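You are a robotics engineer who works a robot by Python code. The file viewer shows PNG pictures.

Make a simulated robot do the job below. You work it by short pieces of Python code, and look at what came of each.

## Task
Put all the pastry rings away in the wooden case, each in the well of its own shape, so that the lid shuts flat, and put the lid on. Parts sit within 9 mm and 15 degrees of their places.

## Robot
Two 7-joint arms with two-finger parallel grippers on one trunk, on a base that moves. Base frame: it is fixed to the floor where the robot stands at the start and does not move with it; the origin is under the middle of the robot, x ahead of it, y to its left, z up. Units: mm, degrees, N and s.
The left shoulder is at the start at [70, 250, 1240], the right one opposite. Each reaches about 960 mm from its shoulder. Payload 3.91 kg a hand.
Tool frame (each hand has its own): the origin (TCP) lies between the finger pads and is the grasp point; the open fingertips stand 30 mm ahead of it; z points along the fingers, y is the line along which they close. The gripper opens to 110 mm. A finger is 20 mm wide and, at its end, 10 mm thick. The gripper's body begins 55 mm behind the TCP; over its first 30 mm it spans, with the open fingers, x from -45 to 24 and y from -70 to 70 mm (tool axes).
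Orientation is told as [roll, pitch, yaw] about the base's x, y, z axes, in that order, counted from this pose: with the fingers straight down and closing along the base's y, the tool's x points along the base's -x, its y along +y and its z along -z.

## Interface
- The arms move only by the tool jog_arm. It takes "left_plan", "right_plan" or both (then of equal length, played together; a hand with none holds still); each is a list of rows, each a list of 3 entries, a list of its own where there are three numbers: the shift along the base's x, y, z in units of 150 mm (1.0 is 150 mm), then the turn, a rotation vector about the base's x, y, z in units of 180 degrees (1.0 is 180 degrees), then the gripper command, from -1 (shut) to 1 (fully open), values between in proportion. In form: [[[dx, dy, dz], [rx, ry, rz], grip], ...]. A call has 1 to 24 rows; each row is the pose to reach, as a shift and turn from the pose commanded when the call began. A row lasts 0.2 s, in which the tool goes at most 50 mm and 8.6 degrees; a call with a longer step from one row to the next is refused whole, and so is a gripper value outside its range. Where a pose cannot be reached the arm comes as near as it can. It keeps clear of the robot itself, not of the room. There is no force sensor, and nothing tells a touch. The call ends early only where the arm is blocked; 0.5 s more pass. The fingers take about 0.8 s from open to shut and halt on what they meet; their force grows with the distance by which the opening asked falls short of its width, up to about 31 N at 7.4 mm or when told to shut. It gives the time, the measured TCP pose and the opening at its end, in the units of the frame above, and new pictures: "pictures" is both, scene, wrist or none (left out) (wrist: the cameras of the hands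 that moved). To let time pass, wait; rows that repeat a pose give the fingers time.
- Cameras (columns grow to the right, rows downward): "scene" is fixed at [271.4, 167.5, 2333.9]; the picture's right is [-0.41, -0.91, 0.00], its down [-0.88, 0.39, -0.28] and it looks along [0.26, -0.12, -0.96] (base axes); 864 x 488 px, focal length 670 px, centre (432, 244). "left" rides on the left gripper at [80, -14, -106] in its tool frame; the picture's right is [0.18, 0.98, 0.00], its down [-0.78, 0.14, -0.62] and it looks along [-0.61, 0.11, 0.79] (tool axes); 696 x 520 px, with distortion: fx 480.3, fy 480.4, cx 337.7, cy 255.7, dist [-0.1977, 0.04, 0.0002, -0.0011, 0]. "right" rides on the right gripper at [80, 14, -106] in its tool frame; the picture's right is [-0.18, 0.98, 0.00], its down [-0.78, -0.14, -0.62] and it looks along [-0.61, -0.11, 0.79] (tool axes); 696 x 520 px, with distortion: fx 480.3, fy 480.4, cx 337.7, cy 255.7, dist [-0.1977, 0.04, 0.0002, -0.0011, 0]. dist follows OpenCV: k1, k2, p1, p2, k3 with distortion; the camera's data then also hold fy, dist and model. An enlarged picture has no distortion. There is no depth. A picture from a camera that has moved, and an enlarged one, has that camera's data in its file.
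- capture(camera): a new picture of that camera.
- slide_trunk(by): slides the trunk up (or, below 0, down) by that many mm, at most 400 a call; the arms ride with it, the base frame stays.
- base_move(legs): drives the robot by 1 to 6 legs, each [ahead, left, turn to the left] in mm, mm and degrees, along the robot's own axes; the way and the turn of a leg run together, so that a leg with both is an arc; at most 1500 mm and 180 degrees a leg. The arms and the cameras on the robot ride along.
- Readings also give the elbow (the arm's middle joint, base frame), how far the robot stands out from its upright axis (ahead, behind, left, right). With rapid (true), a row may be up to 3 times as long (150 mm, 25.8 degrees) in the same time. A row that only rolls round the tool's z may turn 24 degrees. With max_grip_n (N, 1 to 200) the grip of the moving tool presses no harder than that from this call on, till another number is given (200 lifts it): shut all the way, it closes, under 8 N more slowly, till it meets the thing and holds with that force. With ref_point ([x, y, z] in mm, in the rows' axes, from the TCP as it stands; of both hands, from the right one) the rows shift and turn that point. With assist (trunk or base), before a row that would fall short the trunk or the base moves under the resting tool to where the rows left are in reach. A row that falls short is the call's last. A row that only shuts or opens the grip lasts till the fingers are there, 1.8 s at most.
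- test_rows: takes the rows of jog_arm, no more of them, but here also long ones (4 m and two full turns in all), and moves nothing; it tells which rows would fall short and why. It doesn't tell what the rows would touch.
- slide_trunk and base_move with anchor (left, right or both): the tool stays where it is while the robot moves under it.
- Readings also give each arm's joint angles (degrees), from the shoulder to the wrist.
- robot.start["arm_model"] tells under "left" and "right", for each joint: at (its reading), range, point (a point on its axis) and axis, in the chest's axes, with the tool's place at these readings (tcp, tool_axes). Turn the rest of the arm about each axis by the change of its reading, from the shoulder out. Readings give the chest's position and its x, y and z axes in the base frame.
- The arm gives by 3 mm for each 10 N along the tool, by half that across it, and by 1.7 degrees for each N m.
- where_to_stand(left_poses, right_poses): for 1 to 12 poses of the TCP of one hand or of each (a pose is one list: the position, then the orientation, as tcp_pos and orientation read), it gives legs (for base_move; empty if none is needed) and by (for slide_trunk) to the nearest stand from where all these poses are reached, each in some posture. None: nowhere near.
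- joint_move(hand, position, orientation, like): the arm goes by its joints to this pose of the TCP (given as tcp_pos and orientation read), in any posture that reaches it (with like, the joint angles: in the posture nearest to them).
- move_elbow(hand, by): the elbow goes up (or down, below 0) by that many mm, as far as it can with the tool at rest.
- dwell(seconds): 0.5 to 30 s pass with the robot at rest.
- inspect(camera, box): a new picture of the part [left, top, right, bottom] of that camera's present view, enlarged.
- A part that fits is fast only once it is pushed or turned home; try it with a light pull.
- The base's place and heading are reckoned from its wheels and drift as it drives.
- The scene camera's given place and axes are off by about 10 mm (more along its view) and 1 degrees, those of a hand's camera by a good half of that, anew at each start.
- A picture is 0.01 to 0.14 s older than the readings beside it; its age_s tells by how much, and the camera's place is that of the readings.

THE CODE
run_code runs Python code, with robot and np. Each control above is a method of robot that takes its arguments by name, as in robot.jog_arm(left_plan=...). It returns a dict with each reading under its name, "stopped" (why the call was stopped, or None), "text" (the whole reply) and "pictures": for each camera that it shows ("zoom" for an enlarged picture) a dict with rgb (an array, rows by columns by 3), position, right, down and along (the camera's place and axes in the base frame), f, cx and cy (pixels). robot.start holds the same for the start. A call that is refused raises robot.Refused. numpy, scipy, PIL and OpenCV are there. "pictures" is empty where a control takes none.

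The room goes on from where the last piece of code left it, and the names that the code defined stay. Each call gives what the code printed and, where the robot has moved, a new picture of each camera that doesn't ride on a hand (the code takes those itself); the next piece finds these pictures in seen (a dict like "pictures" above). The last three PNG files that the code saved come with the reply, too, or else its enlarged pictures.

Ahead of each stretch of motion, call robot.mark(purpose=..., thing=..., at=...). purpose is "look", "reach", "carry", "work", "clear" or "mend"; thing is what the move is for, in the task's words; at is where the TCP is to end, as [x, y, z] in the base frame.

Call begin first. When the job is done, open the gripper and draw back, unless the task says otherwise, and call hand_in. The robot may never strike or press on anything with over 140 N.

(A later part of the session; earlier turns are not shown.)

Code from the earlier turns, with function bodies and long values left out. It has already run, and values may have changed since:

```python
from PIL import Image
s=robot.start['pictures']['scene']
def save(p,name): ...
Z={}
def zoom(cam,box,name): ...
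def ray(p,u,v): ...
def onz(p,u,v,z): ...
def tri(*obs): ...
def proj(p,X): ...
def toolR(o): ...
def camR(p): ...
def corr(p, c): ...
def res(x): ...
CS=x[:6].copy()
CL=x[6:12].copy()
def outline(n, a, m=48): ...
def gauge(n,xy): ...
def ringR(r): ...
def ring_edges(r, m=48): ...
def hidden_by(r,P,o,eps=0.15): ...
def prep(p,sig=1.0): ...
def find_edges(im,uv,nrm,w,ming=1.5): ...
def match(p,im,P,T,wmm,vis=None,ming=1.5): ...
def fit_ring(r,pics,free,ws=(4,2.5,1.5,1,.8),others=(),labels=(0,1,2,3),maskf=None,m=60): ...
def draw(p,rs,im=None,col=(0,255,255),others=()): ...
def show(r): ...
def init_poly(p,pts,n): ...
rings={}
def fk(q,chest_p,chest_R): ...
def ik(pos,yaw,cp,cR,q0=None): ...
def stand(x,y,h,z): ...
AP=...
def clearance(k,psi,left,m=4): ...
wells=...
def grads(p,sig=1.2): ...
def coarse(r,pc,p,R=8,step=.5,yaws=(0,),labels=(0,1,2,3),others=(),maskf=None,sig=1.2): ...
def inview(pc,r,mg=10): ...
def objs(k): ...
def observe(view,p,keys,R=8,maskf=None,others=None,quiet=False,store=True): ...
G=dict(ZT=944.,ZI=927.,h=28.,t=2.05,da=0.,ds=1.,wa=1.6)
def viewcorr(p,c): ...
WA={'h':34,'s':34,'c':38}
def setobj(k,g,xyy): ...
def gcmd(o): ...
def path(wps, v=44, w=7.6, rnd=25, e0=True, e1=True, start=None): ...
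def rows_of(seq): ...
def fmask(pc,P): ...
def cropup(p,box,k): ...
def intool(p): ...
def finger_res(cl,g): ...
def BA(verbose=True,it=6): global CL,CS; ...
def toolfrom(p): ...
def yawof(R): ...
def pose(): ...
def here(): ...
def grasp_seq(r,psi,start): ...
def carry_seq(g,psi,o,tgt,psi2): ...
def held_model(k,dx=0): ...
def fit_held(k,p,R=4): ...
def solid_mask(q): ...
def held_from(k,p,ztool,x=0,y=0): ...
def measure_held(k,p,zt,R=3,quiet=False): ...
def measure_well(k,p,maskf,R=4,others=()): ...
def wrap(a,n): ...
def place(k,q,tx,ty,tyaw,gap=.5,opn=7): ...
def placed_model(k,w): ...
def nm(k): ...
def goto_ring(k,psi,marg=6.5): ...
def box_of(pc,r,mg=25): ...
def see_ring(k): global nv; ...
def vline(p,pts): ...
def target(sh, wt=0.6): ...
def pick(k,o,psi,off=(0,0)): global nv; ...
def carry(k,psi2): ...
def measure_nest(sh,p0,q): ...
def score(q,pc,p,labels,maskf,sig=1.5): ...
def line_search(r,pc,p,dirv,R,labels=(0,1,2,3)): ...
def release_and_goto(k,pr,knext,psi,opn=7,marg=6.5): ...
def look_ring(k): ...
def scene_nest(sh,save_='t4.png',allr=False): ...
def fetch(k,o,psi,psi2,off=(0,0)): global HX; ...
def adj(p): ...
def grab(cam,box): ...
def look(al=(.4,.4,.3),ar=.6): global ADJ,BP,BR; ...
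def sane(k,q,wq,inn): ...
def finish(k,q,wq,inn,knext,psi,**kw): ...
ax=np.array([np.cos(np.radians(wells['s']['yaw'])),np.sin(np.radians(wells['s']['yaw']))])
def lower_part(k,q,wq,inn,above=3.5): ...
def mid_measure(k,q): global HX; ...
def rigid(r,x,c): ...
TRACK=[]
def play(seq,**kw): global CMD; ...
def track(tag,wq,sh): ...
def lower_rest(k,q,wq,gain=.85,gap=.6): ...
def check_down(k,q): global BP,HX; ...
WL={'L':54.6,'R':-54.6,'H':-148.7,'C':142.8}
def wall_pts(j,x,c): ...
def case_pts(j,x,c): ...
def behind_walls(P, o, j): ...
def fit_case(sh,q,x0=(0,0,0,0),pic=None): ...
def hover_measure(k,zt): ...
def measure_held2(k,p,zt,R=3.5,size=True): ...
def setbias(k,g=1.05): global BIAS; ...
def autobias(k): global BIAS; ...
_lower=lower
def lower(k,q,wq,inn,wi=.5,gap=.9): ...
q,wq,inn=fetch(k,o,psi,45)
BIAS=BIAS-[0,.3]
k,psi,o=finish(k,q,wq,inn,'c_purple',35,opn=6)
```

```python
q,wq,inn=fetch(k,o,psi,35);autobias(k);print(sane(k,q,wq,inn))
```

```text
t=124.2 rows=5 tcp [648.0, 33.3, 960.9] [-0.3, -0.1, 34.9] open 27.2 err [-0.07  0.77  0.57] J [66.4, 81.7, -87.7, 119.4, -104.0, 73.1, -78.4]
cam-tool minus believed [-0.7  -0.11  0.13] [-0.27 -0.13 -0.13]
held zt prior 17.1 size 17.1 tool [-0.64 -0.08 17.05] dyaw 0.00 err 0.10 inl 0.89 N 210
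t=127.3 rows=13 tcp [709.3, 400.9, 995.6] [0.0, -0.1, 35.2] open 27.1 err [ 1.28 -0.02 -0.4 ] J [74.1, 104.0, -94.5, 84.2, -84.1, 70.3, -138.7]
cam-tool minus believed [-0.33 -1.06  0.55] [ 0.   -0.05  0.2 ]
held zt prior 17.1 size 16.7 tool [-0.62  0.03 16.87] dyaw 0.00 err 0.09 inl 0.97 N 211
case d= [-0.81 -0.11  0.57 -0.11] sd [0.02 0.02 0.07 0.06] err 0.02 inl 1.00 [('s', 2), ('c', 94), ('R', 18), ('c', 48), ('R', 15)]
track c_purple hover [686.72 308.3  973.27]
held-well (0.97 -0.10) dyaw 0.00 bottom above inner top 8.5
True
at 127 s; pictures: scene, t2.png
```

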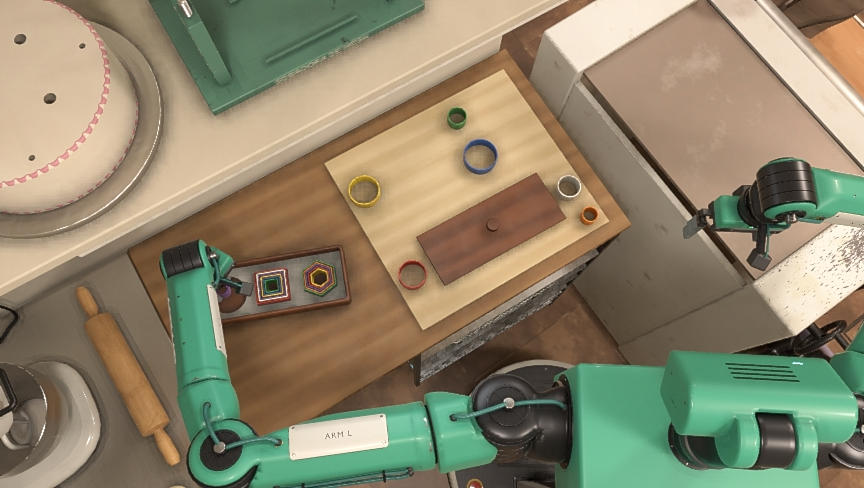

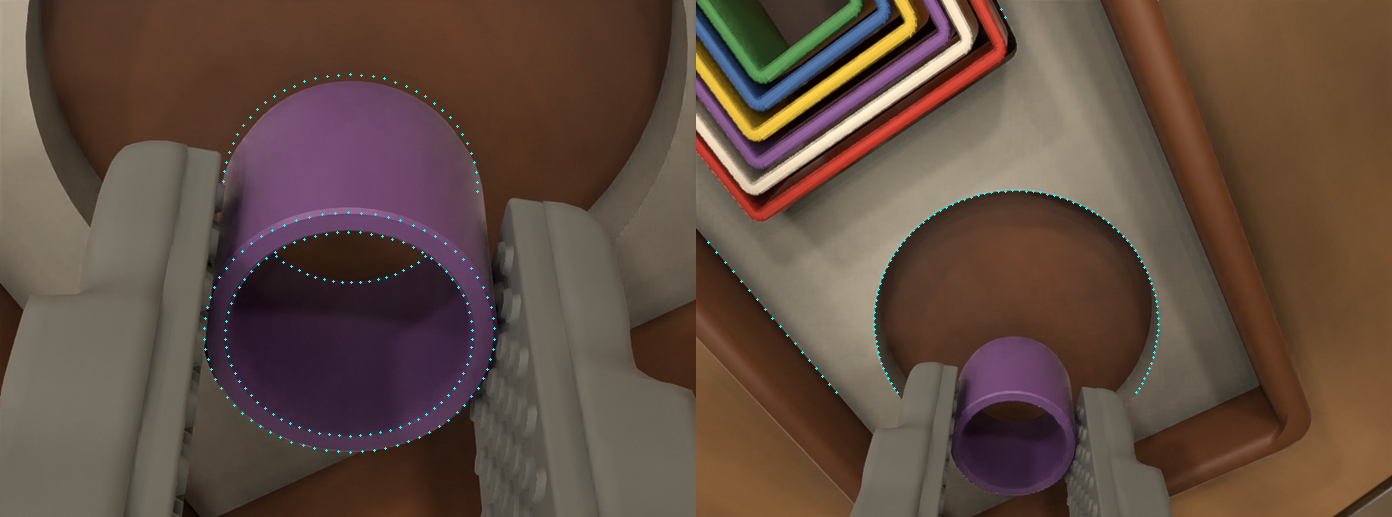

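```python
p=grab('left',[130,100,560,385]);pc=corr(p,CL);x=wq['dx'];cc=np.array([wells['c']['x'],wells['c']['y']])
P,T,nin=wall_pts('C',x,cc);uv,nr,ok,sc=match(pc,prep(p),P,T,2,fmask(pc,P)&~hidden_by(dict(q,t=20),P,pc['position'],-2),3)
Wp=np.array([onz(pc,u,v,G['ZI']+x[2]) for u,v in uv[ok]]);d=(Wp[:,:2]-P[ok,:2])@ax;print(np.round(d,2));WL['C']+=float(np.median(d));USEW='LRC'
k,psi,o=finish(k,q,wq,inn,'c_orange',35)
```

```text
[0.25 0.35 0.25 0.34 0.24 0.23 0.25 0.29 0.29 0.25 0.24 0.28 0.26 0.24]
shift [ -0.97   0.1  -35.58] dyaw 0.00 aim [0. 0.] bias [0.13 0.79]
t=129.0 rows=6 tcp [706.9, 401.5, 960.5] [0.0, -0.1, 35.2] open 27.1 err [-0.47 -0.09  0.06] J [72.0, 102.2, -98.2, 82.7, -82.5, 64.7, -139.2]
cam-tool minus believed [-0.66  1.37 -0.57] [ 0.12 -0.02  0.06]
held zt prior 16.9 size 16.9 tool [-0.63  0.03 16.87] dyaw 0.00 err 0.07 inl 0.95 N 211
case d= [-0.35  0.14  0.32 -0.07] sd [0.02 0.02 0.04 0.05] err 0.02 inl 1.00 [('s', 4), ('c', 76), ('R', 13), ('C', 5), ('c', 73), ('R', 11), ('C', 16)]
track c_purple down [686.03 308.31 973.45]
slip [-0.01  0.   -0.  ] held-well (-0.55 0.82) dyaw 0.00 bottom over floor 1.1
landing error [-0.55  0.82]
t=129.7 rows=1 tcp [706.9, 401.3, 960.6] [0.0, 0.0, 35.2] open 35.0 err [-0.6  -0.4   0.55] J [72.0, 102.2, -98.1, 82.6, -82.5, 64.8, -139.2]
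t=135.2 rows=21 tcp [542.4, -375.3, 998.8] [0.0, -0.4, 35.2] open 49.1 err [-0.86  0.35  0.8 ] J [78.1, 22.4, -90.4, 103.1, -102.3, 88.0, -36.9]
cam-tool minus believed [-0.6  -0.08  2.13] [ 0.17 -0.25  0.01]
V12 c_orange d=(1.21 0.77 0.00) x=544.48 y=-374.88 z=943.33 yaw=4.98 a=17.91 t=2.14 h=28.23 err=0.10 inl=0.95 N=172.00
at 135 s; pictures: scene, t3.png, t1.png
```

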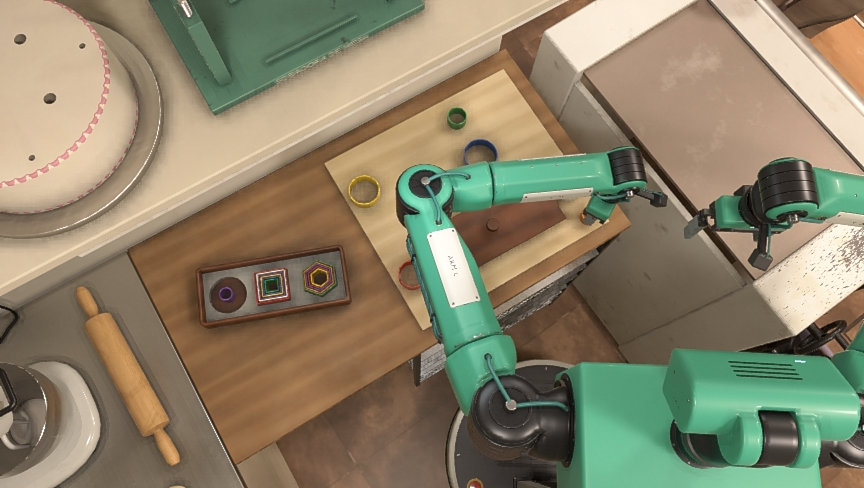

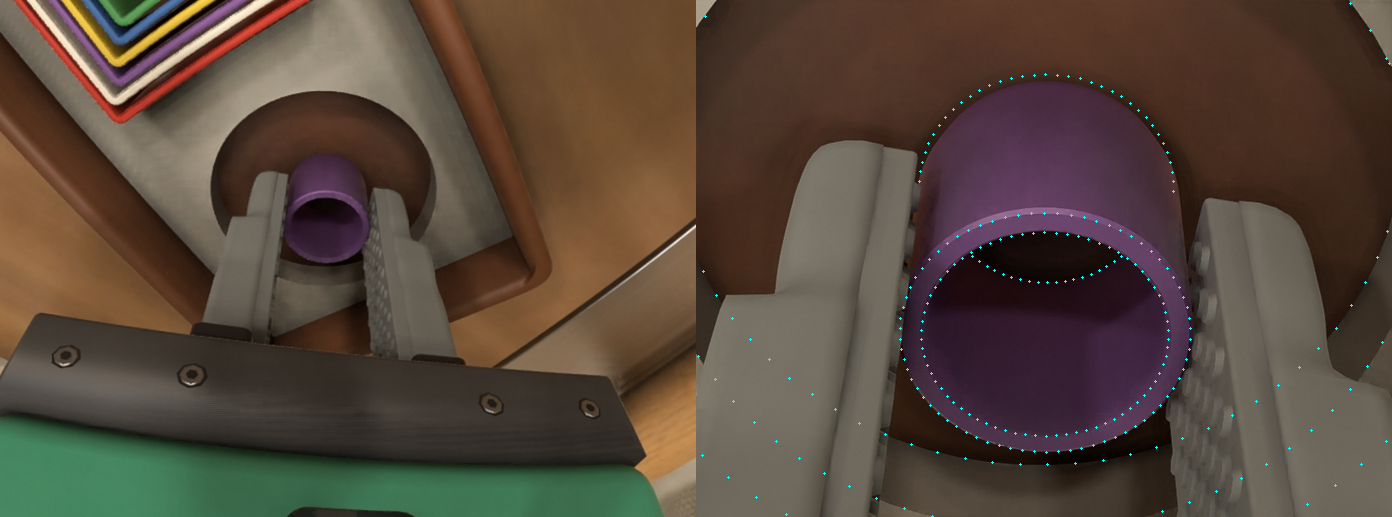

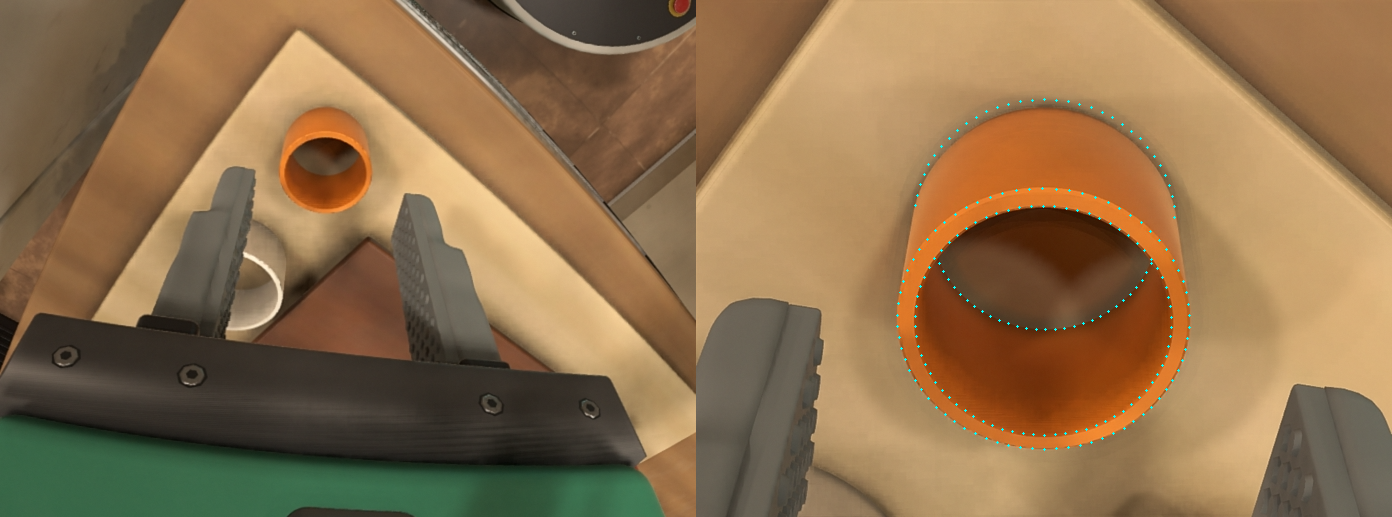

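```python
_=scene_nest('c',save_=None);_=scene_nest('h',save_=None,allr=True);_=scene_nest('s',save_=None,allr=True)
def autobias(k):
    global BIAS
    setbias(k,.6);dn=[t[1][:2] for t in TRACK if t[0][0]==k[0] and not t[0].endswith('hover')];hv=TRACK[-1][1][:2]
    if dn:
        wt=.65 if len(dn)==1 else .8;BIAS=wt*(hv-np.mean(dn,0))+(1-wt)*BIAS
q,wq,inn=fetch(k,o,psi,35);autobias(k)
k,psi,o=finish(k,q,wq,inn,'c_green',35)
```

```text
scene well d=(-0.02 -0.09) err 0.01 inl 1.00
 a=14 hand says (-0.55 0.82) scene says (-0.95 0.81) dyaw 0.00 err 0.07 inl 0.99
scene well d=(-0.20 -0.07) err 0.14 inl 1.00
 a=18 hand says (-0.44 -0.74) scene says (-0.67 -1.14) dyaw 0.01 err 0.05 inl 0.99
 a=22 hand says (0.12 0.32) scene says (0.18 0.16) dyaw 0.03 err 0.10 inl 0.94
 a=26 hand says (0.40 0.71) scene says (0.54 0.49) dyaw -0.09 err 0.06 inl 1.00
 a=30 hand says (-0.10 0.83) scene says (0.12 0.60) dyaw 0.04 err 0.05 inl 1.00
 a=34 hand says (0.03 -0.30) scene says (0.01 -0.11) dyaw -0.00 err 0.07 inl 1.00
scene well d=(-0.07 -0.02) err 0.03 inl 1.00
 a=14 hand says (-0.22 -0.89) scene says (-0.29 -0.92) dyaw 0.25 err 0.07 inl 0.99
 a=18 hand says (-0.58 -1.00) scene says (-0.45 -1.32) dyaw -0.04 err 0.12 inl 0.98
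 a=22 hand says (0.39 -1.28) scene says (0.12 -1.34) dyaw -0.38 err 0.09 inl 0.99
 a=26 hand says (-0.54 -0.16) scene says (-0.56 -0.77) dyaw -0.40 err 0.09 inl 1.00
 a=30 hand says (0.24 -1.60) scene says (0.20 -1.43) dyaw -0.15 err 0.11 inl 1.00
 a=34 hand says (-0.29 -0.19) scene says (-0.25 -0.46) dyaw 0.09 err 0.08 inl 0.96
t=137.1 rows=5 tcp [542.9, -374.5, 960.5] [0.2, 0.1, 35.0] open 35.2 err [-1.58  0.38  0.17] J [75.0, 22.3, -92.3, 101.1, -105.2, 84.9, -38.2]
cam-tool minus believed [-0.69  0.18  2.31] [ 0.03  0.29 -0.02]
held zt prior 17.2 size 17.2 tool [-1.37  0.27 17.18] dyaw 0.00 err 0.19 inl 0.95 N 219
t=142.4 rows=22 tcp [707.5, 401.1, 994.5] [-0.1, -0.1, 34.9] open 35.2 err [ 0.07  0.6  -1.5 ] J [73.2, 104.1, -94.0, 84.3, -83.6, 70.2, -139.1]
cam-tool minus believed [ 0.37  0.61 -0.64] [-0.13  0.11  0.01]
held zt prior 17.2 size 15.9 tool [-0.97  0.11 16.53] dyaw 0.00 err 0.08 inl 0.98 N 215
case d= [-0.14  0.39  1.47  0.02] sd [0.02 0.02 0.05 0.04] err 0.02 inl 1.00 [('s', 3), ('c', 86), ('R', 18), ('C', 8), ('c', 44), ('R', 16), ('C', 11)]
track c_orange hover [685.52 308.33 972.47]
inner-well expected (-0.55 0.82) seen (-0.89 0.85) dyaw 0.00 err 0.05 inl 1.00 N 72
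held-well (-0.18 -0.31) dyaw 0.00 bottom above inner top 7.6
shift [ -0.27   0.74 -34.68] dyaw 0.00 aim [-0.44  0.42] bias [-0.29  0.22]
t=144.6 rows=6 tcp [707.0, 401.4, 960.6] [-0.1, -0.1, 34.9] open 35.2 err [ 0.04 -0.3  -0.4 ] J [71.2, 102.2, -97.4, 82.6, -82.1, 65.0, -139.6]
cam-tool minus believed [ 1.63 -1.26  0.87] [-0.08  0.01  0.07]
held zt prior 16.5 size 16.5 tool [-0.95  0.07 16.53] dyaw 0.00 err 0.10 inl 0.98 N 208
case d= [-0.54  0.58  0.61  0.09] sd [0.02 0.02 0.04 0.05] err 0.02 inl 1.00 [('s', 4), ('c', 78), ('R', 11), ('C', 3), ('c', 80), ('R', 9), ('C', 16)]
track c_orange down [686.25 307.82 973.4 ]
slip [ 0.01 -0.04  0.  ] held-well (0.01 0.09) dyaw 0.00 bottom over floor 1.8
landing error [ 0.45 -0.33]
t=145.2 rows=1 tcp [708.3, 400.5, 961.8] [0.0, 0.0, 34.9] open 42.0 err [ 0.46 -0.31  1.34] J [71.2, 102.2, -97.3, 82.6, -82.1, 65.2, -139.6]
t=149.4 rows=18 tcp [876.4, -213.1, 998.9] [-0.2, 0.0, 34.9] open 57.1 err [0.12 0.84 0.9 ] J [80.6, 35.5, -87.9, 62.2, -95.4, 83.0, -91.2]
cam-tool minus believed [-1.9  -0.09  1.09] [-0.23 -0.01 -0.16]
V13 c_green d=(0.38 1.38 0.00) x=876.67 y=-212.56 z=943.33 yaw=0.04 a=21.90 t=2.14 h=28.23 err=0.09 inl=0.96 N=176.00
at 149 s; pictures: scene, t2.png, t3.png, t1.png
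```

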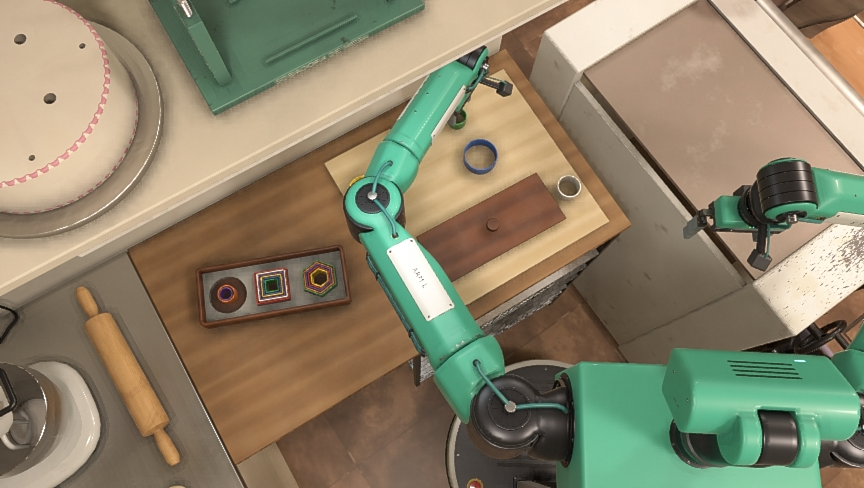

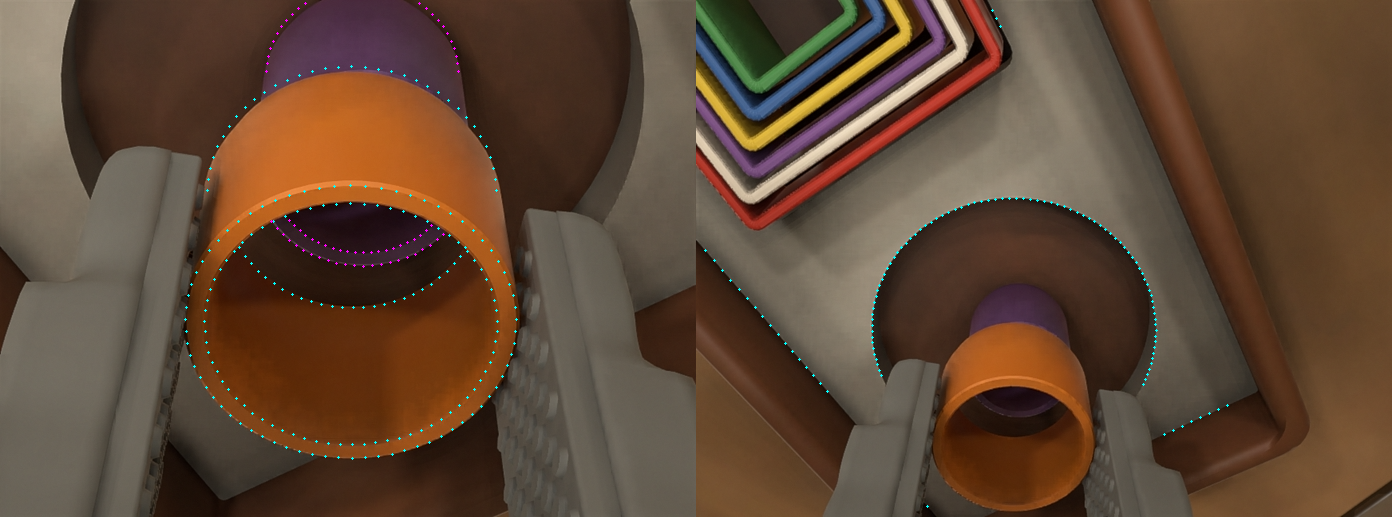

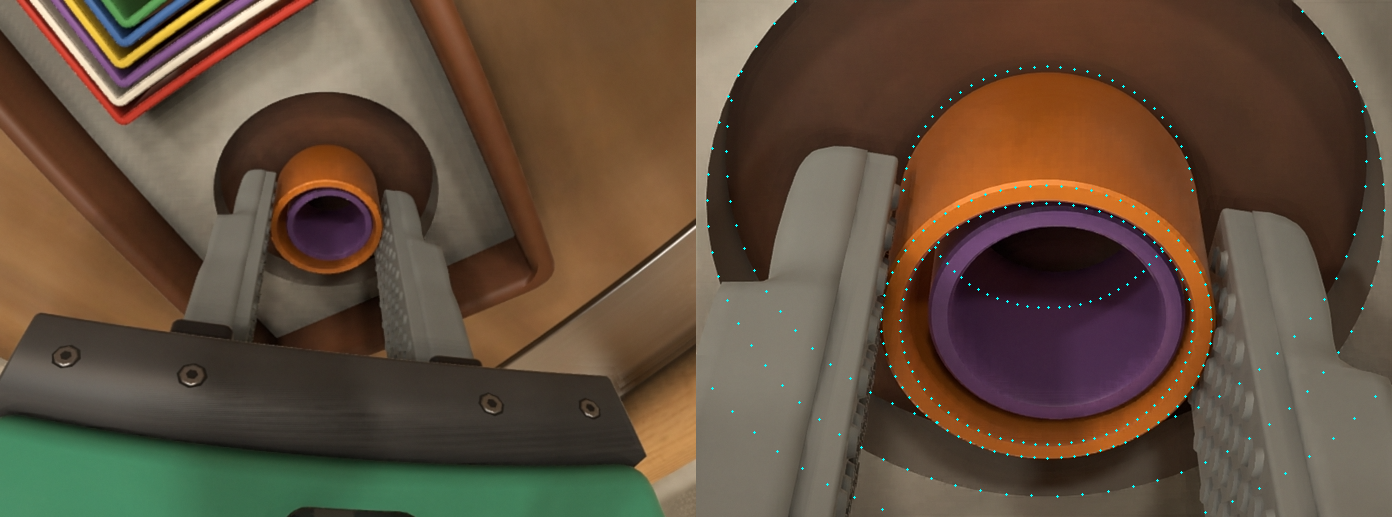

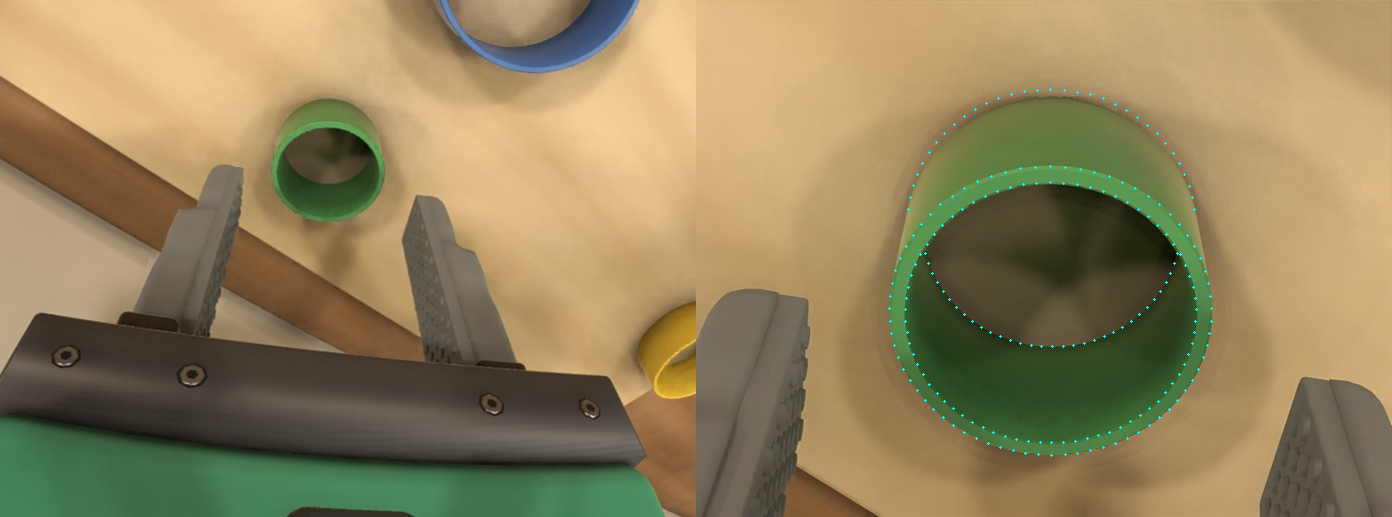

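```python
def lower(k,q,wq,inn,wi=.5,gap=.4):
    return _lower(k,q,wq,inn,wi=.3 if AP[k]==WA[k[0]] else wi,gap=gap)
_=scene_nest('c',save_=None)
q,wq,inn=fetch(k,o,psi,35);autobias(k)
k,psi,o=finish(k,q,wq,inn,'c_white',35)
```

```text
scene well d=(-0.02 -0.09) err 0.01 inl 1.00
 a=14 hand says (-0.55 0.82) scene says (-0.83 0.72) dyaw 0.00 err 0.07 inl 0.95
 a=18 hand says (0.01 0.09) scene says (-0.52 -0.24) dyaw 0.00 err 0.07 inl 0.98
t=151.9 rows=5 tcp [876.8, -212.4, 961.0] [0.0, -0.2, 34.9] open 43.4 err [0.13 0.16 0.67] J [77.8, 34.3, -88.6, 59.8, -96.4, 80.1, -92.2]
cam-tool minus believed [ 0.62 -0.14  1.95] [ 0.27 -0.02 -0.05]
held zt prior 17.2 size 17.2 tool [ 0.13  0.1  17.2 ] dyaw 0.00 err 0.12 inl 0.98 N 222
t=156.7 rows=19 tcp [709.3, 401.4, 996.0] [0.0, -0.2, 34.9] open 43.4 err [0.64 0.03 0.  ] J [76.9, 104.0, -97.0, 84.1, -84.9, 70.5, -139.0]
cam-tool minus believed [-1.05 -0.65  1.55] [ 0.14 -0.   -0.21]
held zt prior 17.2 size 17.1 tool [ 0.05  0.07 17.15] dyaw 0.00 err 0.09 inl 0.95 N 222
case d= [ 0.2   0.13 -0.31  0.06] sd [0.02 0.02 0.06 0.04] err 0.02 inl 1.00 [('s', 2), ('c', 82), ('R', 22), ('C', 6), ('c', 36), ('R', 20), ('C', 6)]
track c_green hover [685.77 307.72 974.63]
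inner-well expected (0.01 0.09) seen (-0.40 -0.19) dyaw 0.00 err 0.04 inl 1.00 N 92
held-well (-0.25 -0.12) dyaw 0.00 bottom above inner top 9.3
shift [  0.05   0.03 -36.89] dyaw 0.00 aim [-0.2 -0.1] bias [-0.33 -0.16]
t=158.2 rows=6 tcp [708.5, 401.5, 958.5] [0.0, -0.2, 34.9] open 43.4 err [ 0.21  0.39 -0.84] J [74.6, 101.7, -100.9, 82.3, -83.1, 64.5, -139.4]
cam-tool minus believed [ 0.51  0.38 -0.8 ] [ 0.08 -0.07  0.05]
held zt prior 17.2 size 17.2 tool [ 0.18  0.09 17.15] dyaw 0.00 err 0.11 inl 0.98 N 213
case d= [-0.37  0.79  0.33  0.11] sd [0.02 0.02 0.04 0.05] err 0.02 inl 1.00 [('s', 4), ('c', 78), ('R', 9), ('C', 2), ('c', 84), ('R', 11), ('C', 16)]
track c_green down [686.47 307.22 973.74]
slip [ 0.13  0.03 -0.  ] held-well (0.07 -0.79) dyaw 0.00 bottom over floor -0.5
landing error [ 0.27 -0.7 ]
t=158.8 rows=1 tcp [709.1, 400.8, 958.3] [0.0, -0.1, 34.9] open 50.4 err [ 0.3   0.32 -0.46] J [74.5, 101.7, -100.9, 82.2, -83.0, 64.5, -139.4]
t=164.1 rows=21 tcp [618.6, -363.9, 998.4] [0.1, -0.3, 35.1] open 64.5 err [-1.2   0.88  0.4 ] J [78.9, 25.8, -89.8, 95.2, -100.8, 86.3, -48.2]
cam-tool minus believed [-1.81  0.34  1.3 ] [-0.06 -0.16  0.11]
V14 c_white d=(2.15 0.46 0.00) x=621.95 y=-364.33 z=943.33 yaw=0.83 a=25.97 t=2.14 h=28.23 err=0.12 inl=0.96 N=178.00
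at 164 s; pictures: scene, t2.png, t3.png, t1.png
```

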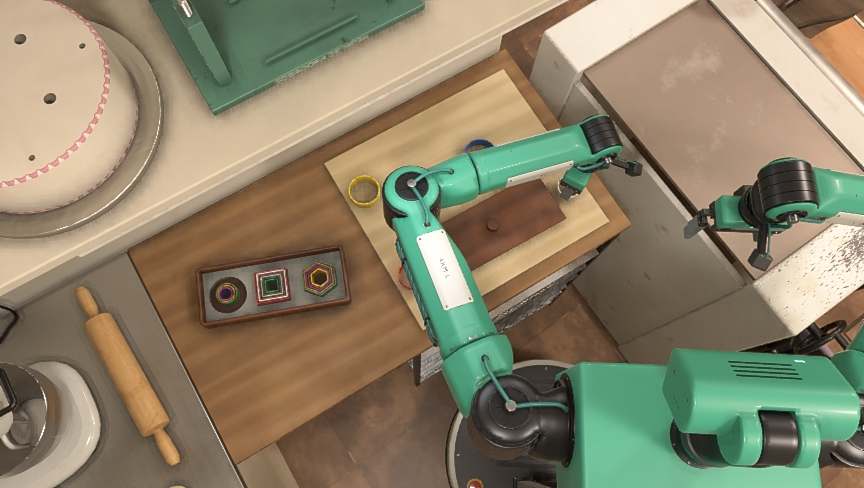

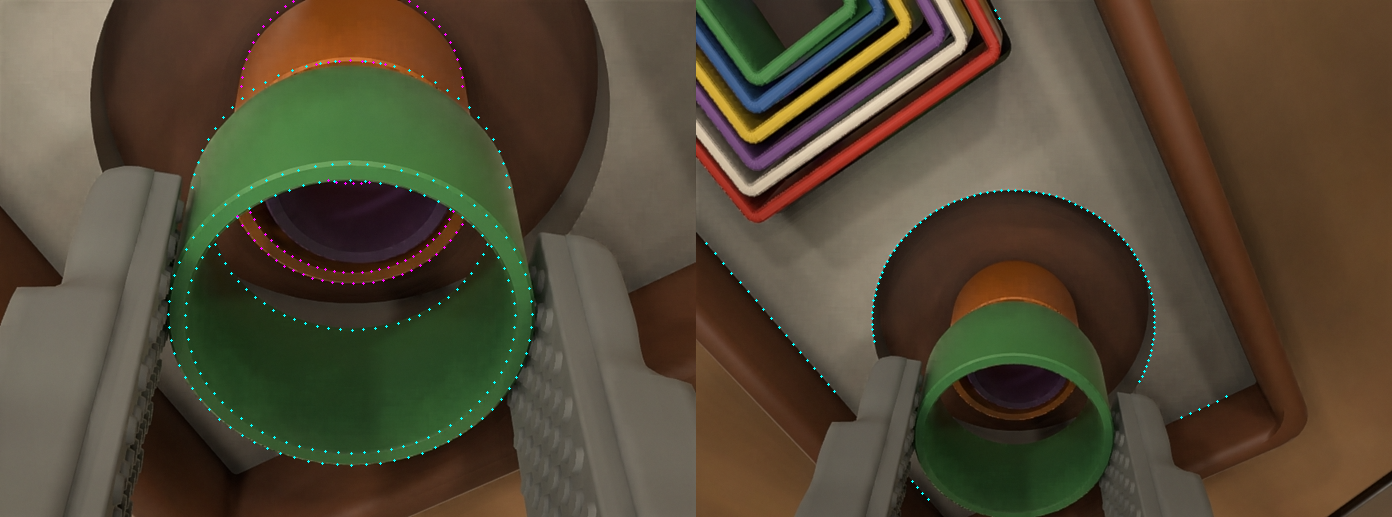

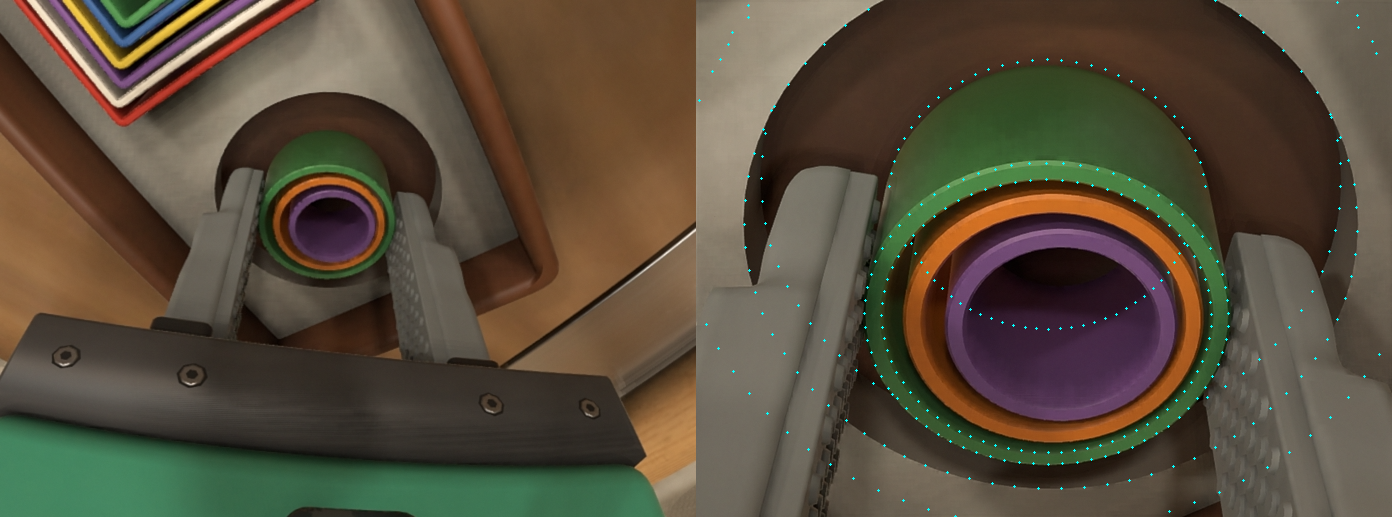

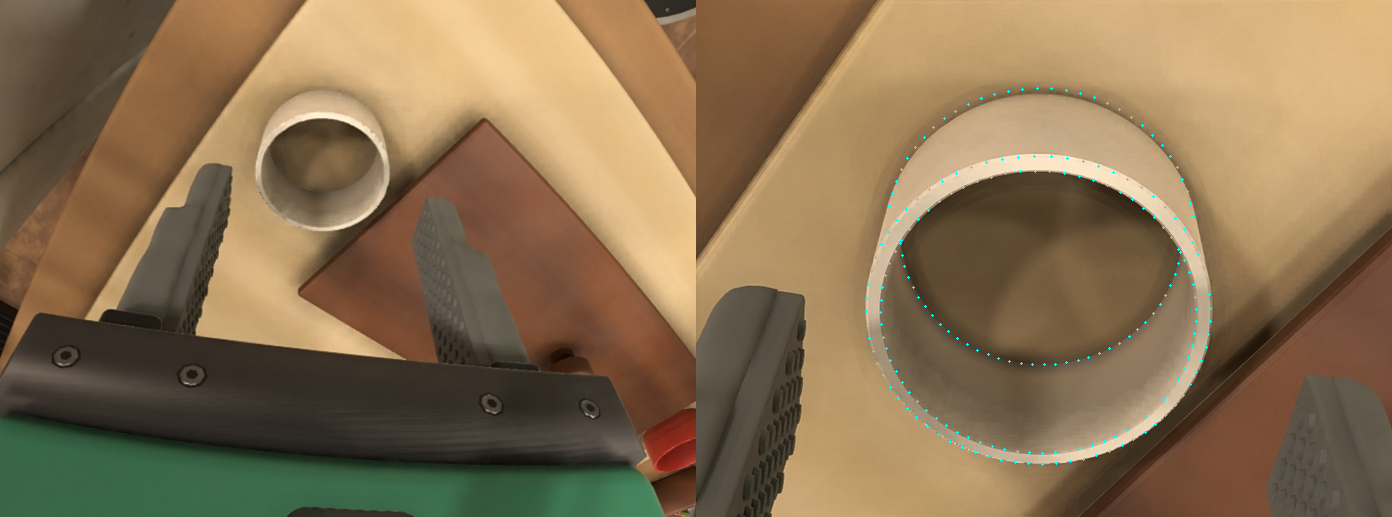

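```python
Y1=grab('left',[440,95,530,165]);Y2=grab('left',[275,255,365,325]);Y3=grab('left',[510,330,620,400])
Image.fromarray(np.hstack([Y1['rgb'],Y2['rgb']]).astype(np.uint8)).save('t1.png')
sc_=corr(s,CS)
for nm_,(u,v) in (('near',(414,286)),('far',(269,61))):
    for z in (920,925,930):
        P=onz(corr(Z['d'],CS),u,v,z);print(nm_,z,P,proj(corr(Y1 if nm_=='near' else Y2,CL),P))
```

```text
near 920 [ 560.84 -331.19  920.  ] [[333.38 125.25]]
near 925 [ 559.81 -329.42  925.  ] [[386.71 164.82]]
near 930 [ 558.78 -327.66  930.  ] [[442.13 205.92]]
far 920 [ 685.43 -322.01  920.  ] [[169.29 203.44]]
far 925 [ 683.95 -320.28  925.  ] [[197.98 252.8 ]]
far 930 [ 682.48 -318.55  930.  ] [[227.57 303.72]]
at 164 s; pictures: t1.png
```

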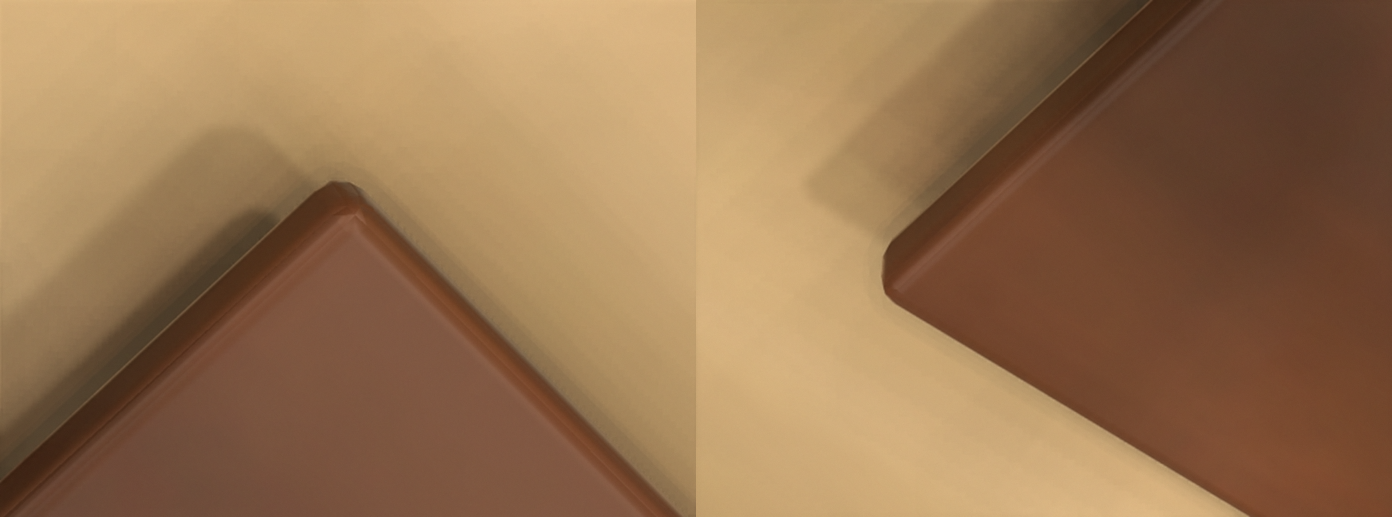

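```python
dv=np.array([o['x']-rings[k]['x'],o['y']-rings[k]['y'],0])
for z in (922,925,928,931):
    a,b=onz(corr(Y1,CL),350,207,z)-dv,onz(corr(Y2,CL),188,291,z)-dv;c_,d_=onz(corr(Z['d'],CS),414,286,z),onz(corr(Z['d'],CS),269,61,z)
    print(z,np.linalg.norm(a-b),np.linalg.norm(c_-d_),a-c_,b-d_)
LZ=[grab('scene',[500,160,600,235]),grab('scene',[470,200,520,250])]
```

```text
922 126.7525339073926 124.74768688254552 [0.34 2.86 0.  ] [2.24 4.29 0.  ]
925 124.706501822573 124.47972991477158 [0.86 0.22 0.  ] [0.98 1.49 0.  ]
928 122.66046973775329 124.21177294699751 [ 1.38 -2.43  0.  ] [-0.27 -1.3   0.  ]
931 120.61443765293367 123.94381597922357 [ 1.89 -5.07  0.  ] [-1.52 -4.1   0.  ]
at 164 s; pictures: 379_zoom.png, 380_zoom.png
```

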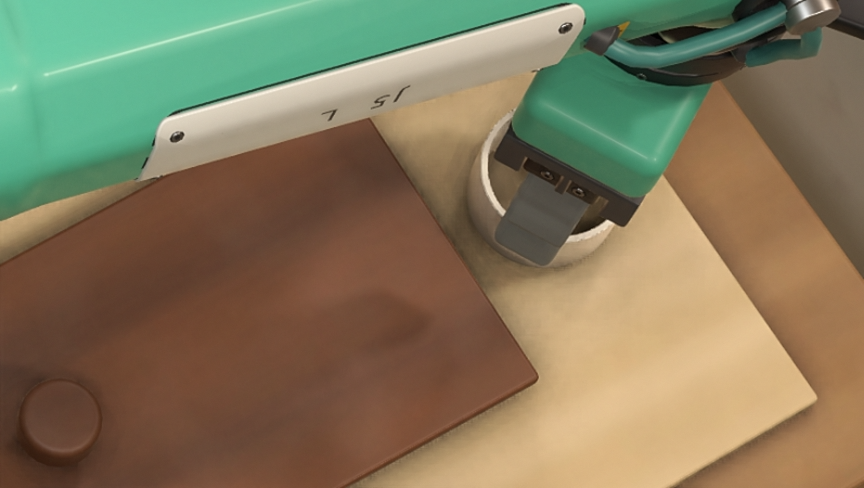

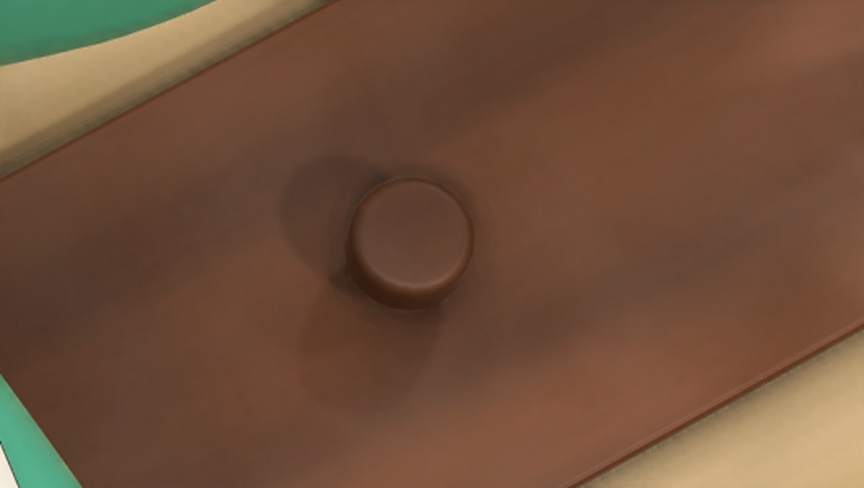

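```python
_=scene_nest('c',save_=None)
q,wq,inn=fetch(k,o,psi,35);autobias(k)
k,psi,o=finish(k,q,wq,inn,'c_red',35)
```

```text
scene well d=(-0.03 -0.09) err 0.01 inl 1.00
 a=18 hand says (0.01 0.09) scene says (-0.50 -0.25) dyaw 0.00 err 0.07 inl 0.98
 a=22 hand says (0.07 -0.79) scene says (-0.28 -1.07) dyaw 0.00 err 0.05 inl 1.00
t=166.1 rows=5 tcp [622.0, -362.1, 960.0] [-0.1, 0.2, 35.1] open 51.5 err [ 0.05  2.23 -0.33] J [75.9, 25.5, -91.2, 93.0, -103.3, 83.1, -49.5]
cam-tool minus believed [-0.45 -0.09 -0.55] [-0.3   0.12  0.09]
held zt prior 16.9 size 16.9 tool [-0.38  0.31 16.93] dyaw 0.00 err 0.21 inl 0.71 N 221
t=171.5 rows=22 tcp [706.6, 401.7, 995.9] [0.1, -0.1, 35.0] open 51.5 err [-1.64  0.63 -0.1 ] J [75.8, 104.2, -95.8, 84.4, -84.6, 70.6, -138.9]
cam-tool minus believed [-1.39 -0.98  1.1 ] [0.13 0.02 0.01]
held zt prior 16.9 size 15.1 tool [ 0.3   0.13 15.86] dyaw 0.00 err 0.13 inl 0.99 N 220
case d= [ 0.23 -0.12  0.22  0.04] sd [0.02 0.02 0.06 0.04] err 0.01 inl 1.00 [('s', 3), ('c', 81), ('R', 17), ('C', 4), ('c', 37), ('R', 15), ('C', 4)]
track c_white hover [684.96 307.94 973.79]
inner-well expected (0.07 -0.79) seen (-0.20 -1.04) dyaw 0.00 err 0.05 inl 1.00 N 108
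held-well (-1.47 -0.21) dyaw 0.00 bottom above inner top 10.0
shift [  1.37  -0.31 -37.57] dyaw 0.00 aim [-0.1  -0.52] bias [-1.02  0.25]
t=173.2 rows=6 tcp [707.9, 400.5, 957.9] [0.1, -0.1, 35.0] open 51.5 err [-0.08 -0.44 -0.68] J [73.5, 101.9, -99.7, 82.3, -82.9, 64.7, -139.4]
cam-tool minus believed [ 0.51 -0.59  0.37] [ 0.04 -0.05 -0.03]
held zt prior 15.9 size 15.9 tool [ 0.35  0.08 15.86] dyaw 0.00 err 0.09 inl 0.98 N 214
case d= [-0.68 -0.31  0.35  0.09] sd [0.02 0.03 0.05 0.05] err 0.02 inl 1.00 [('s', 4), ('c', 69), ('R', 6), ('C', 1), ('c', 50), ('R', 11), ('C', 16)]
track c_white down [685.95 307.92 973.62]
slip [ 0.05 -0.05 -0.  ] held-well (-0.13 -0.35) dyaw 0.00 bottom over floor 0.2
landing error [-0.03  0.17]
t=173.7 rows=1 tcp [708.0, 400.8, 960.3] [0.1, 0.0, 35.0] open 59.2 err [-0.75 -0.24  2.11] J [73.5, 101.9, -99.6, 82.3, -82.8, 64.9, -139.4]
t=177.4 rows=13 tcp [583.7, 32.1, 998.2] [0.2, 0.1, 35.3] open 72.5 err [0.03 0.66 0.2 ] J [70.9, 87.0, -89.6, 131.8, -103.5, 76.9, -71.4]
cam-tool minus believed [-1.11 -0.88 -0.53] [0.04 0.27 0.23]
V15 c_red d=(0.94 1.09 0.00) x=584.61 y=32.54 z=943.33 yaw=2.43 a=29.97 t=2.14 h=28.23 err=0.11 inl=0.95 N=177.00
at 177 s; pictures: scene, t2.png, t3.png, t1.png
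```

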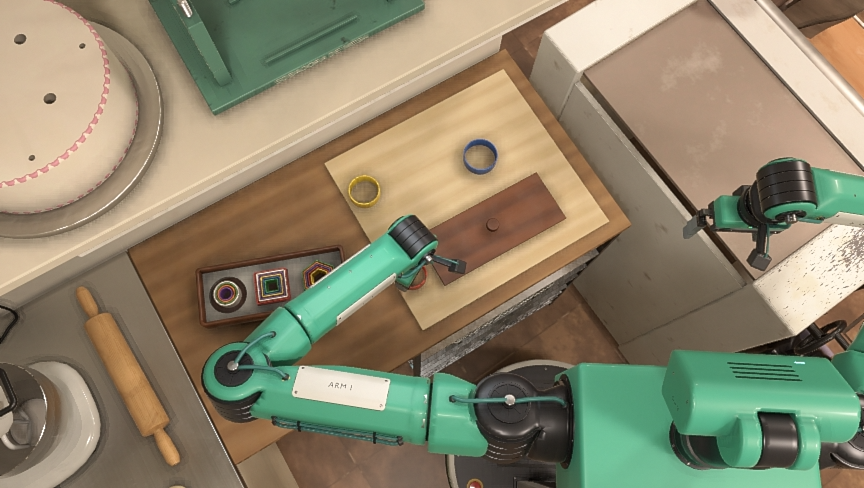

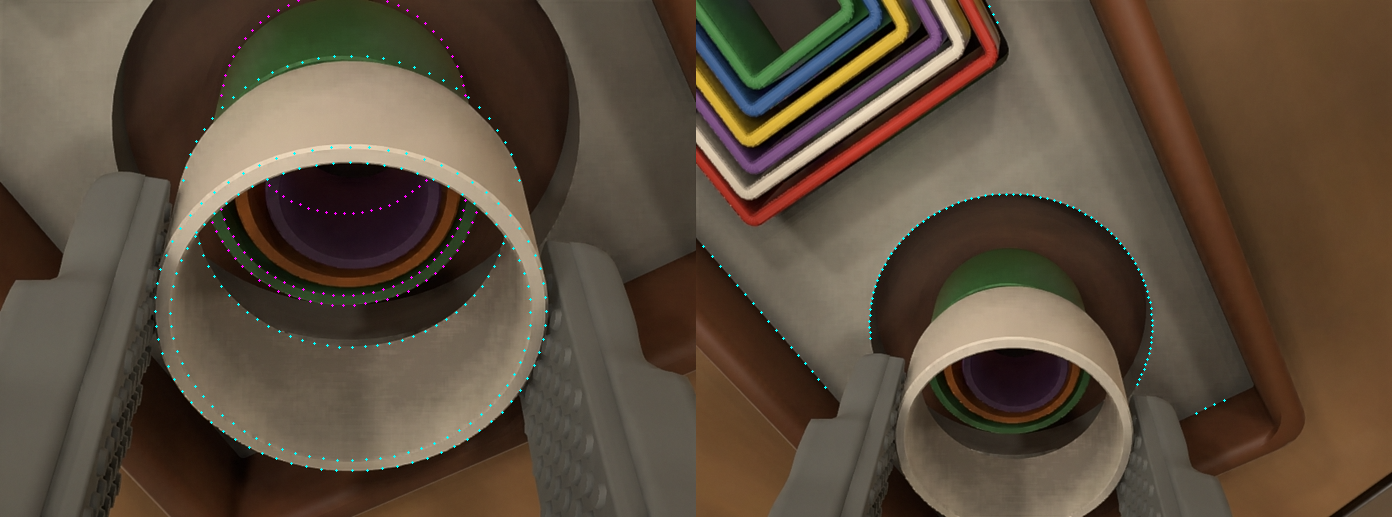

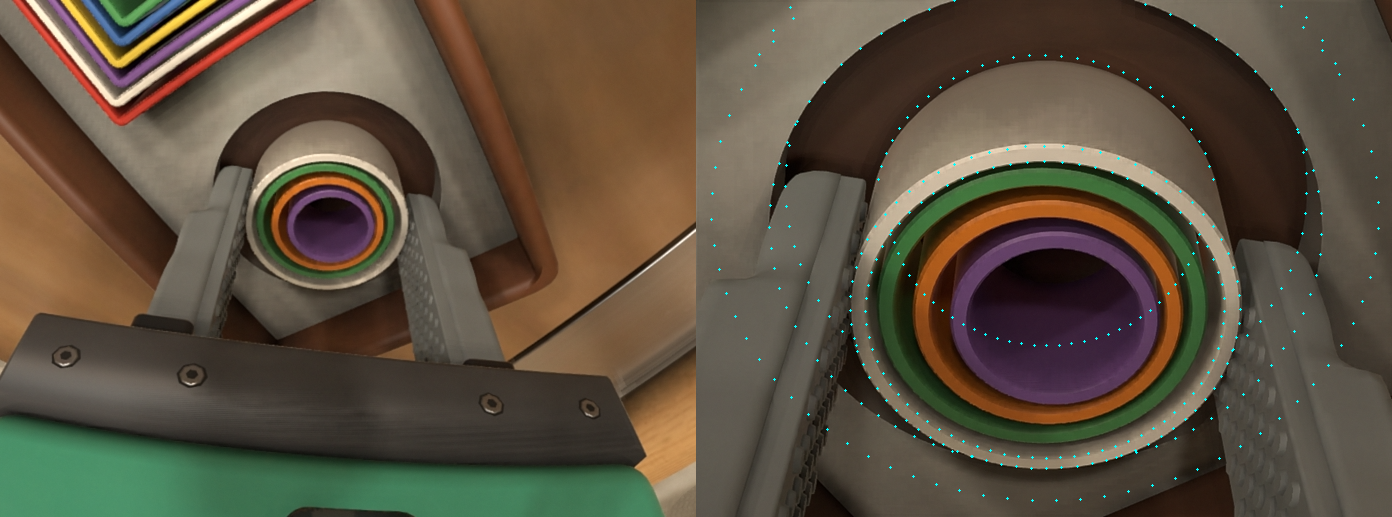

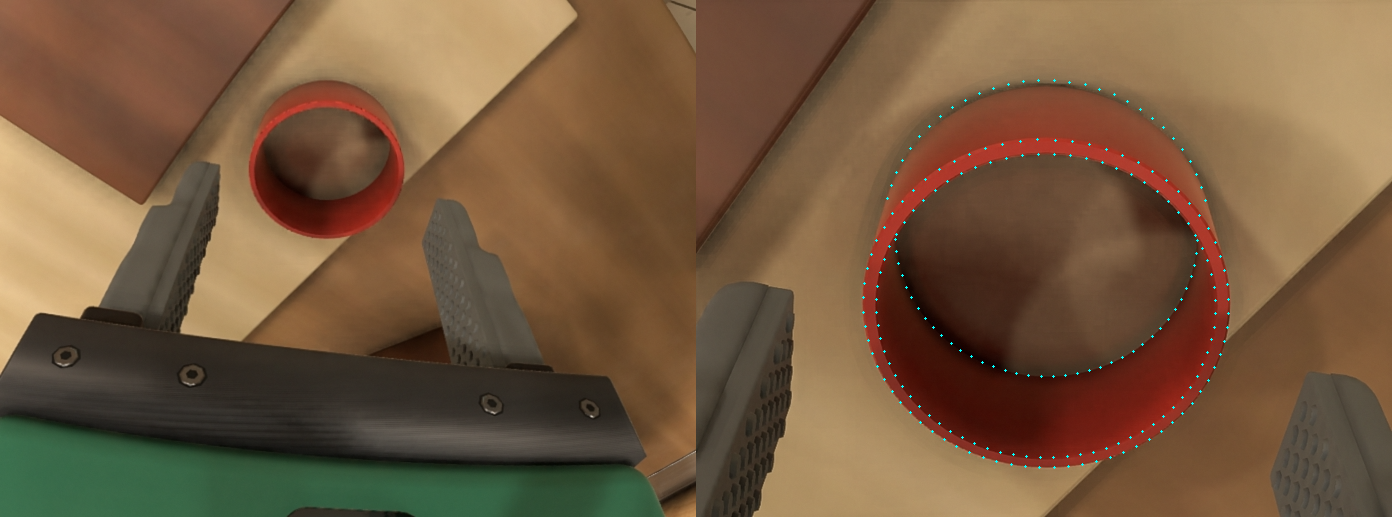

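```python
_=scene_nest('c',save_=None)
q,wq,inn=fetch(k,o,psi,35);autobias(k)
k,psi,o=finish(k,q,wq,inn,'c_yellow',35)
```

```text
scene well d=(-0.03 -0.09) err 0.01 inl 1.00
 a=22 hand says (0.07 -0.79) scene says (-0.33 -1.10) dyaw 0.00 err 0.10 inl 0.99
 a=26 hand says (-0.13 -0.35) scene says (-0.33 -0.37) dyaw 0.00 err 0.12 inl 0.98
t=179.2 rows=5 tcp [585.6, 32.7, 961.8] [-0.2, 0.1, 34.8] open 59.0 err [0.99 0.16 1.47] J [66.9, 85.6, -91.9, 129.6, -108.0, 71.9, -71.5]
cam-tool minus believed [1.13 0.24 1.03] [-0.29  0.04 -0.33]
held zt prior 17.2 size 17.2 tool [ 1.02 -0.03 17.19] dyaw 0.00 err 0.14 inl 0.98 N 224
t=182.2 rows=13 tcp [708.7, 401.9, 994.9] [0.2, -0.2, 35.1] open 59.0 err [-0.68  0.03 -1.1 ] J [77.0, 103.8, -97.2, 83.8, -84.9, 70.4, -138.9]
cam-tool minus believed [-1.96  0.1  -1.2 ] [ 0.29 -0.    0.08]
held zt prior 17.2 size 16.8 tool [ 1.09  0.07 16.94] dyaw 0.00 err 0.12 inl 0.97 N 220
case d= [-0.38 -0.74  0.69 -0.01] sd [0.02 0.02 0.07 0.05] err 0.02 inl 1.00 [('s', 1), ('c', 81), ('R', 16), ('C', 3), ('c', 33), ('R', 13), ('C', 3)]
track c_red hover [686.01 308.72 972.91]
inner-well expected (-0.13 -0.35) seen (-0.33 -0.39) dyaw 0.00 err 0.08 inl 1.00 N 119
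held-well (-0.25 0.83) dyaw 0.00 bottom above inner top 8.0
shift [  0.08  -1.03 -35.53] dyaw 0.00 aim [-0.16 -0.2 ] bias [-0.1   0.84]
t=183.7 rows=6 tcp [708.9, 402.2, 961.3] [0.2, -0.2, 35.1] open 59.0 err [0.06 0.49 1.17] J [74.9, 101.8, -100.9, 82.2, -83.3, 64.8, -139.2]
cam-tool minus believed [-0.98 -0.26  0.23] [ 0.06 -0.13  0.12]
held zt prior 16.9 size 16.9 tool [ 1.13  0.11 16.94] dyaw 0.00 err 0.11 inl 0.94 N 207
case d= [-0.29 -0.06  0.4   0.12] sd [0.02 0.03 0.06 0.05] err 0.02 inl 1.00 [('s', 3), ('c', 62), ('R', 4), ('c', 38), ('R', 11), ('C', 19)]
track c_red down [685.74 308.09 973.42]
slip [ 0.04  0.04 -0.  ] held-well (-0.56 0.03) dyaw 0.00 bottom over floor 0.9
landing error [-0.4   0.23]
t=184.3 rows=1 tcp [709.0, 402.2, 960.8] [0.2, -0.1, 35.1] open 67.5 err [0.05 0.38 0.86] J [74.9, 101.8, -100.9, 82.1, -83.2, 64.8, -139.3]
t=187.3 rows=12 tcp [797.5, 50.7, 998.5] [0.0, -0.2, 35.0] open 80.7 err [-1.96  1.66  0.5 ] J [79.6, 72.5, -91.5, 92.8, -94.0, 78.8, -97.3]
cam-tool minus believed [-0.67 -0.09  0.85] [ 0.16  0.11 -0.09]
V16 c_yellow d=(0.38 0.39 0.00) x=799.84 y=49.44 z=943.33 yaw=1.87 a=34.03 t=2.14 h=28.23 err=0.11 inl=0.93 N=179.00
at 187 s; pictures: scene, t2.png, t3.png, t1.png
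```

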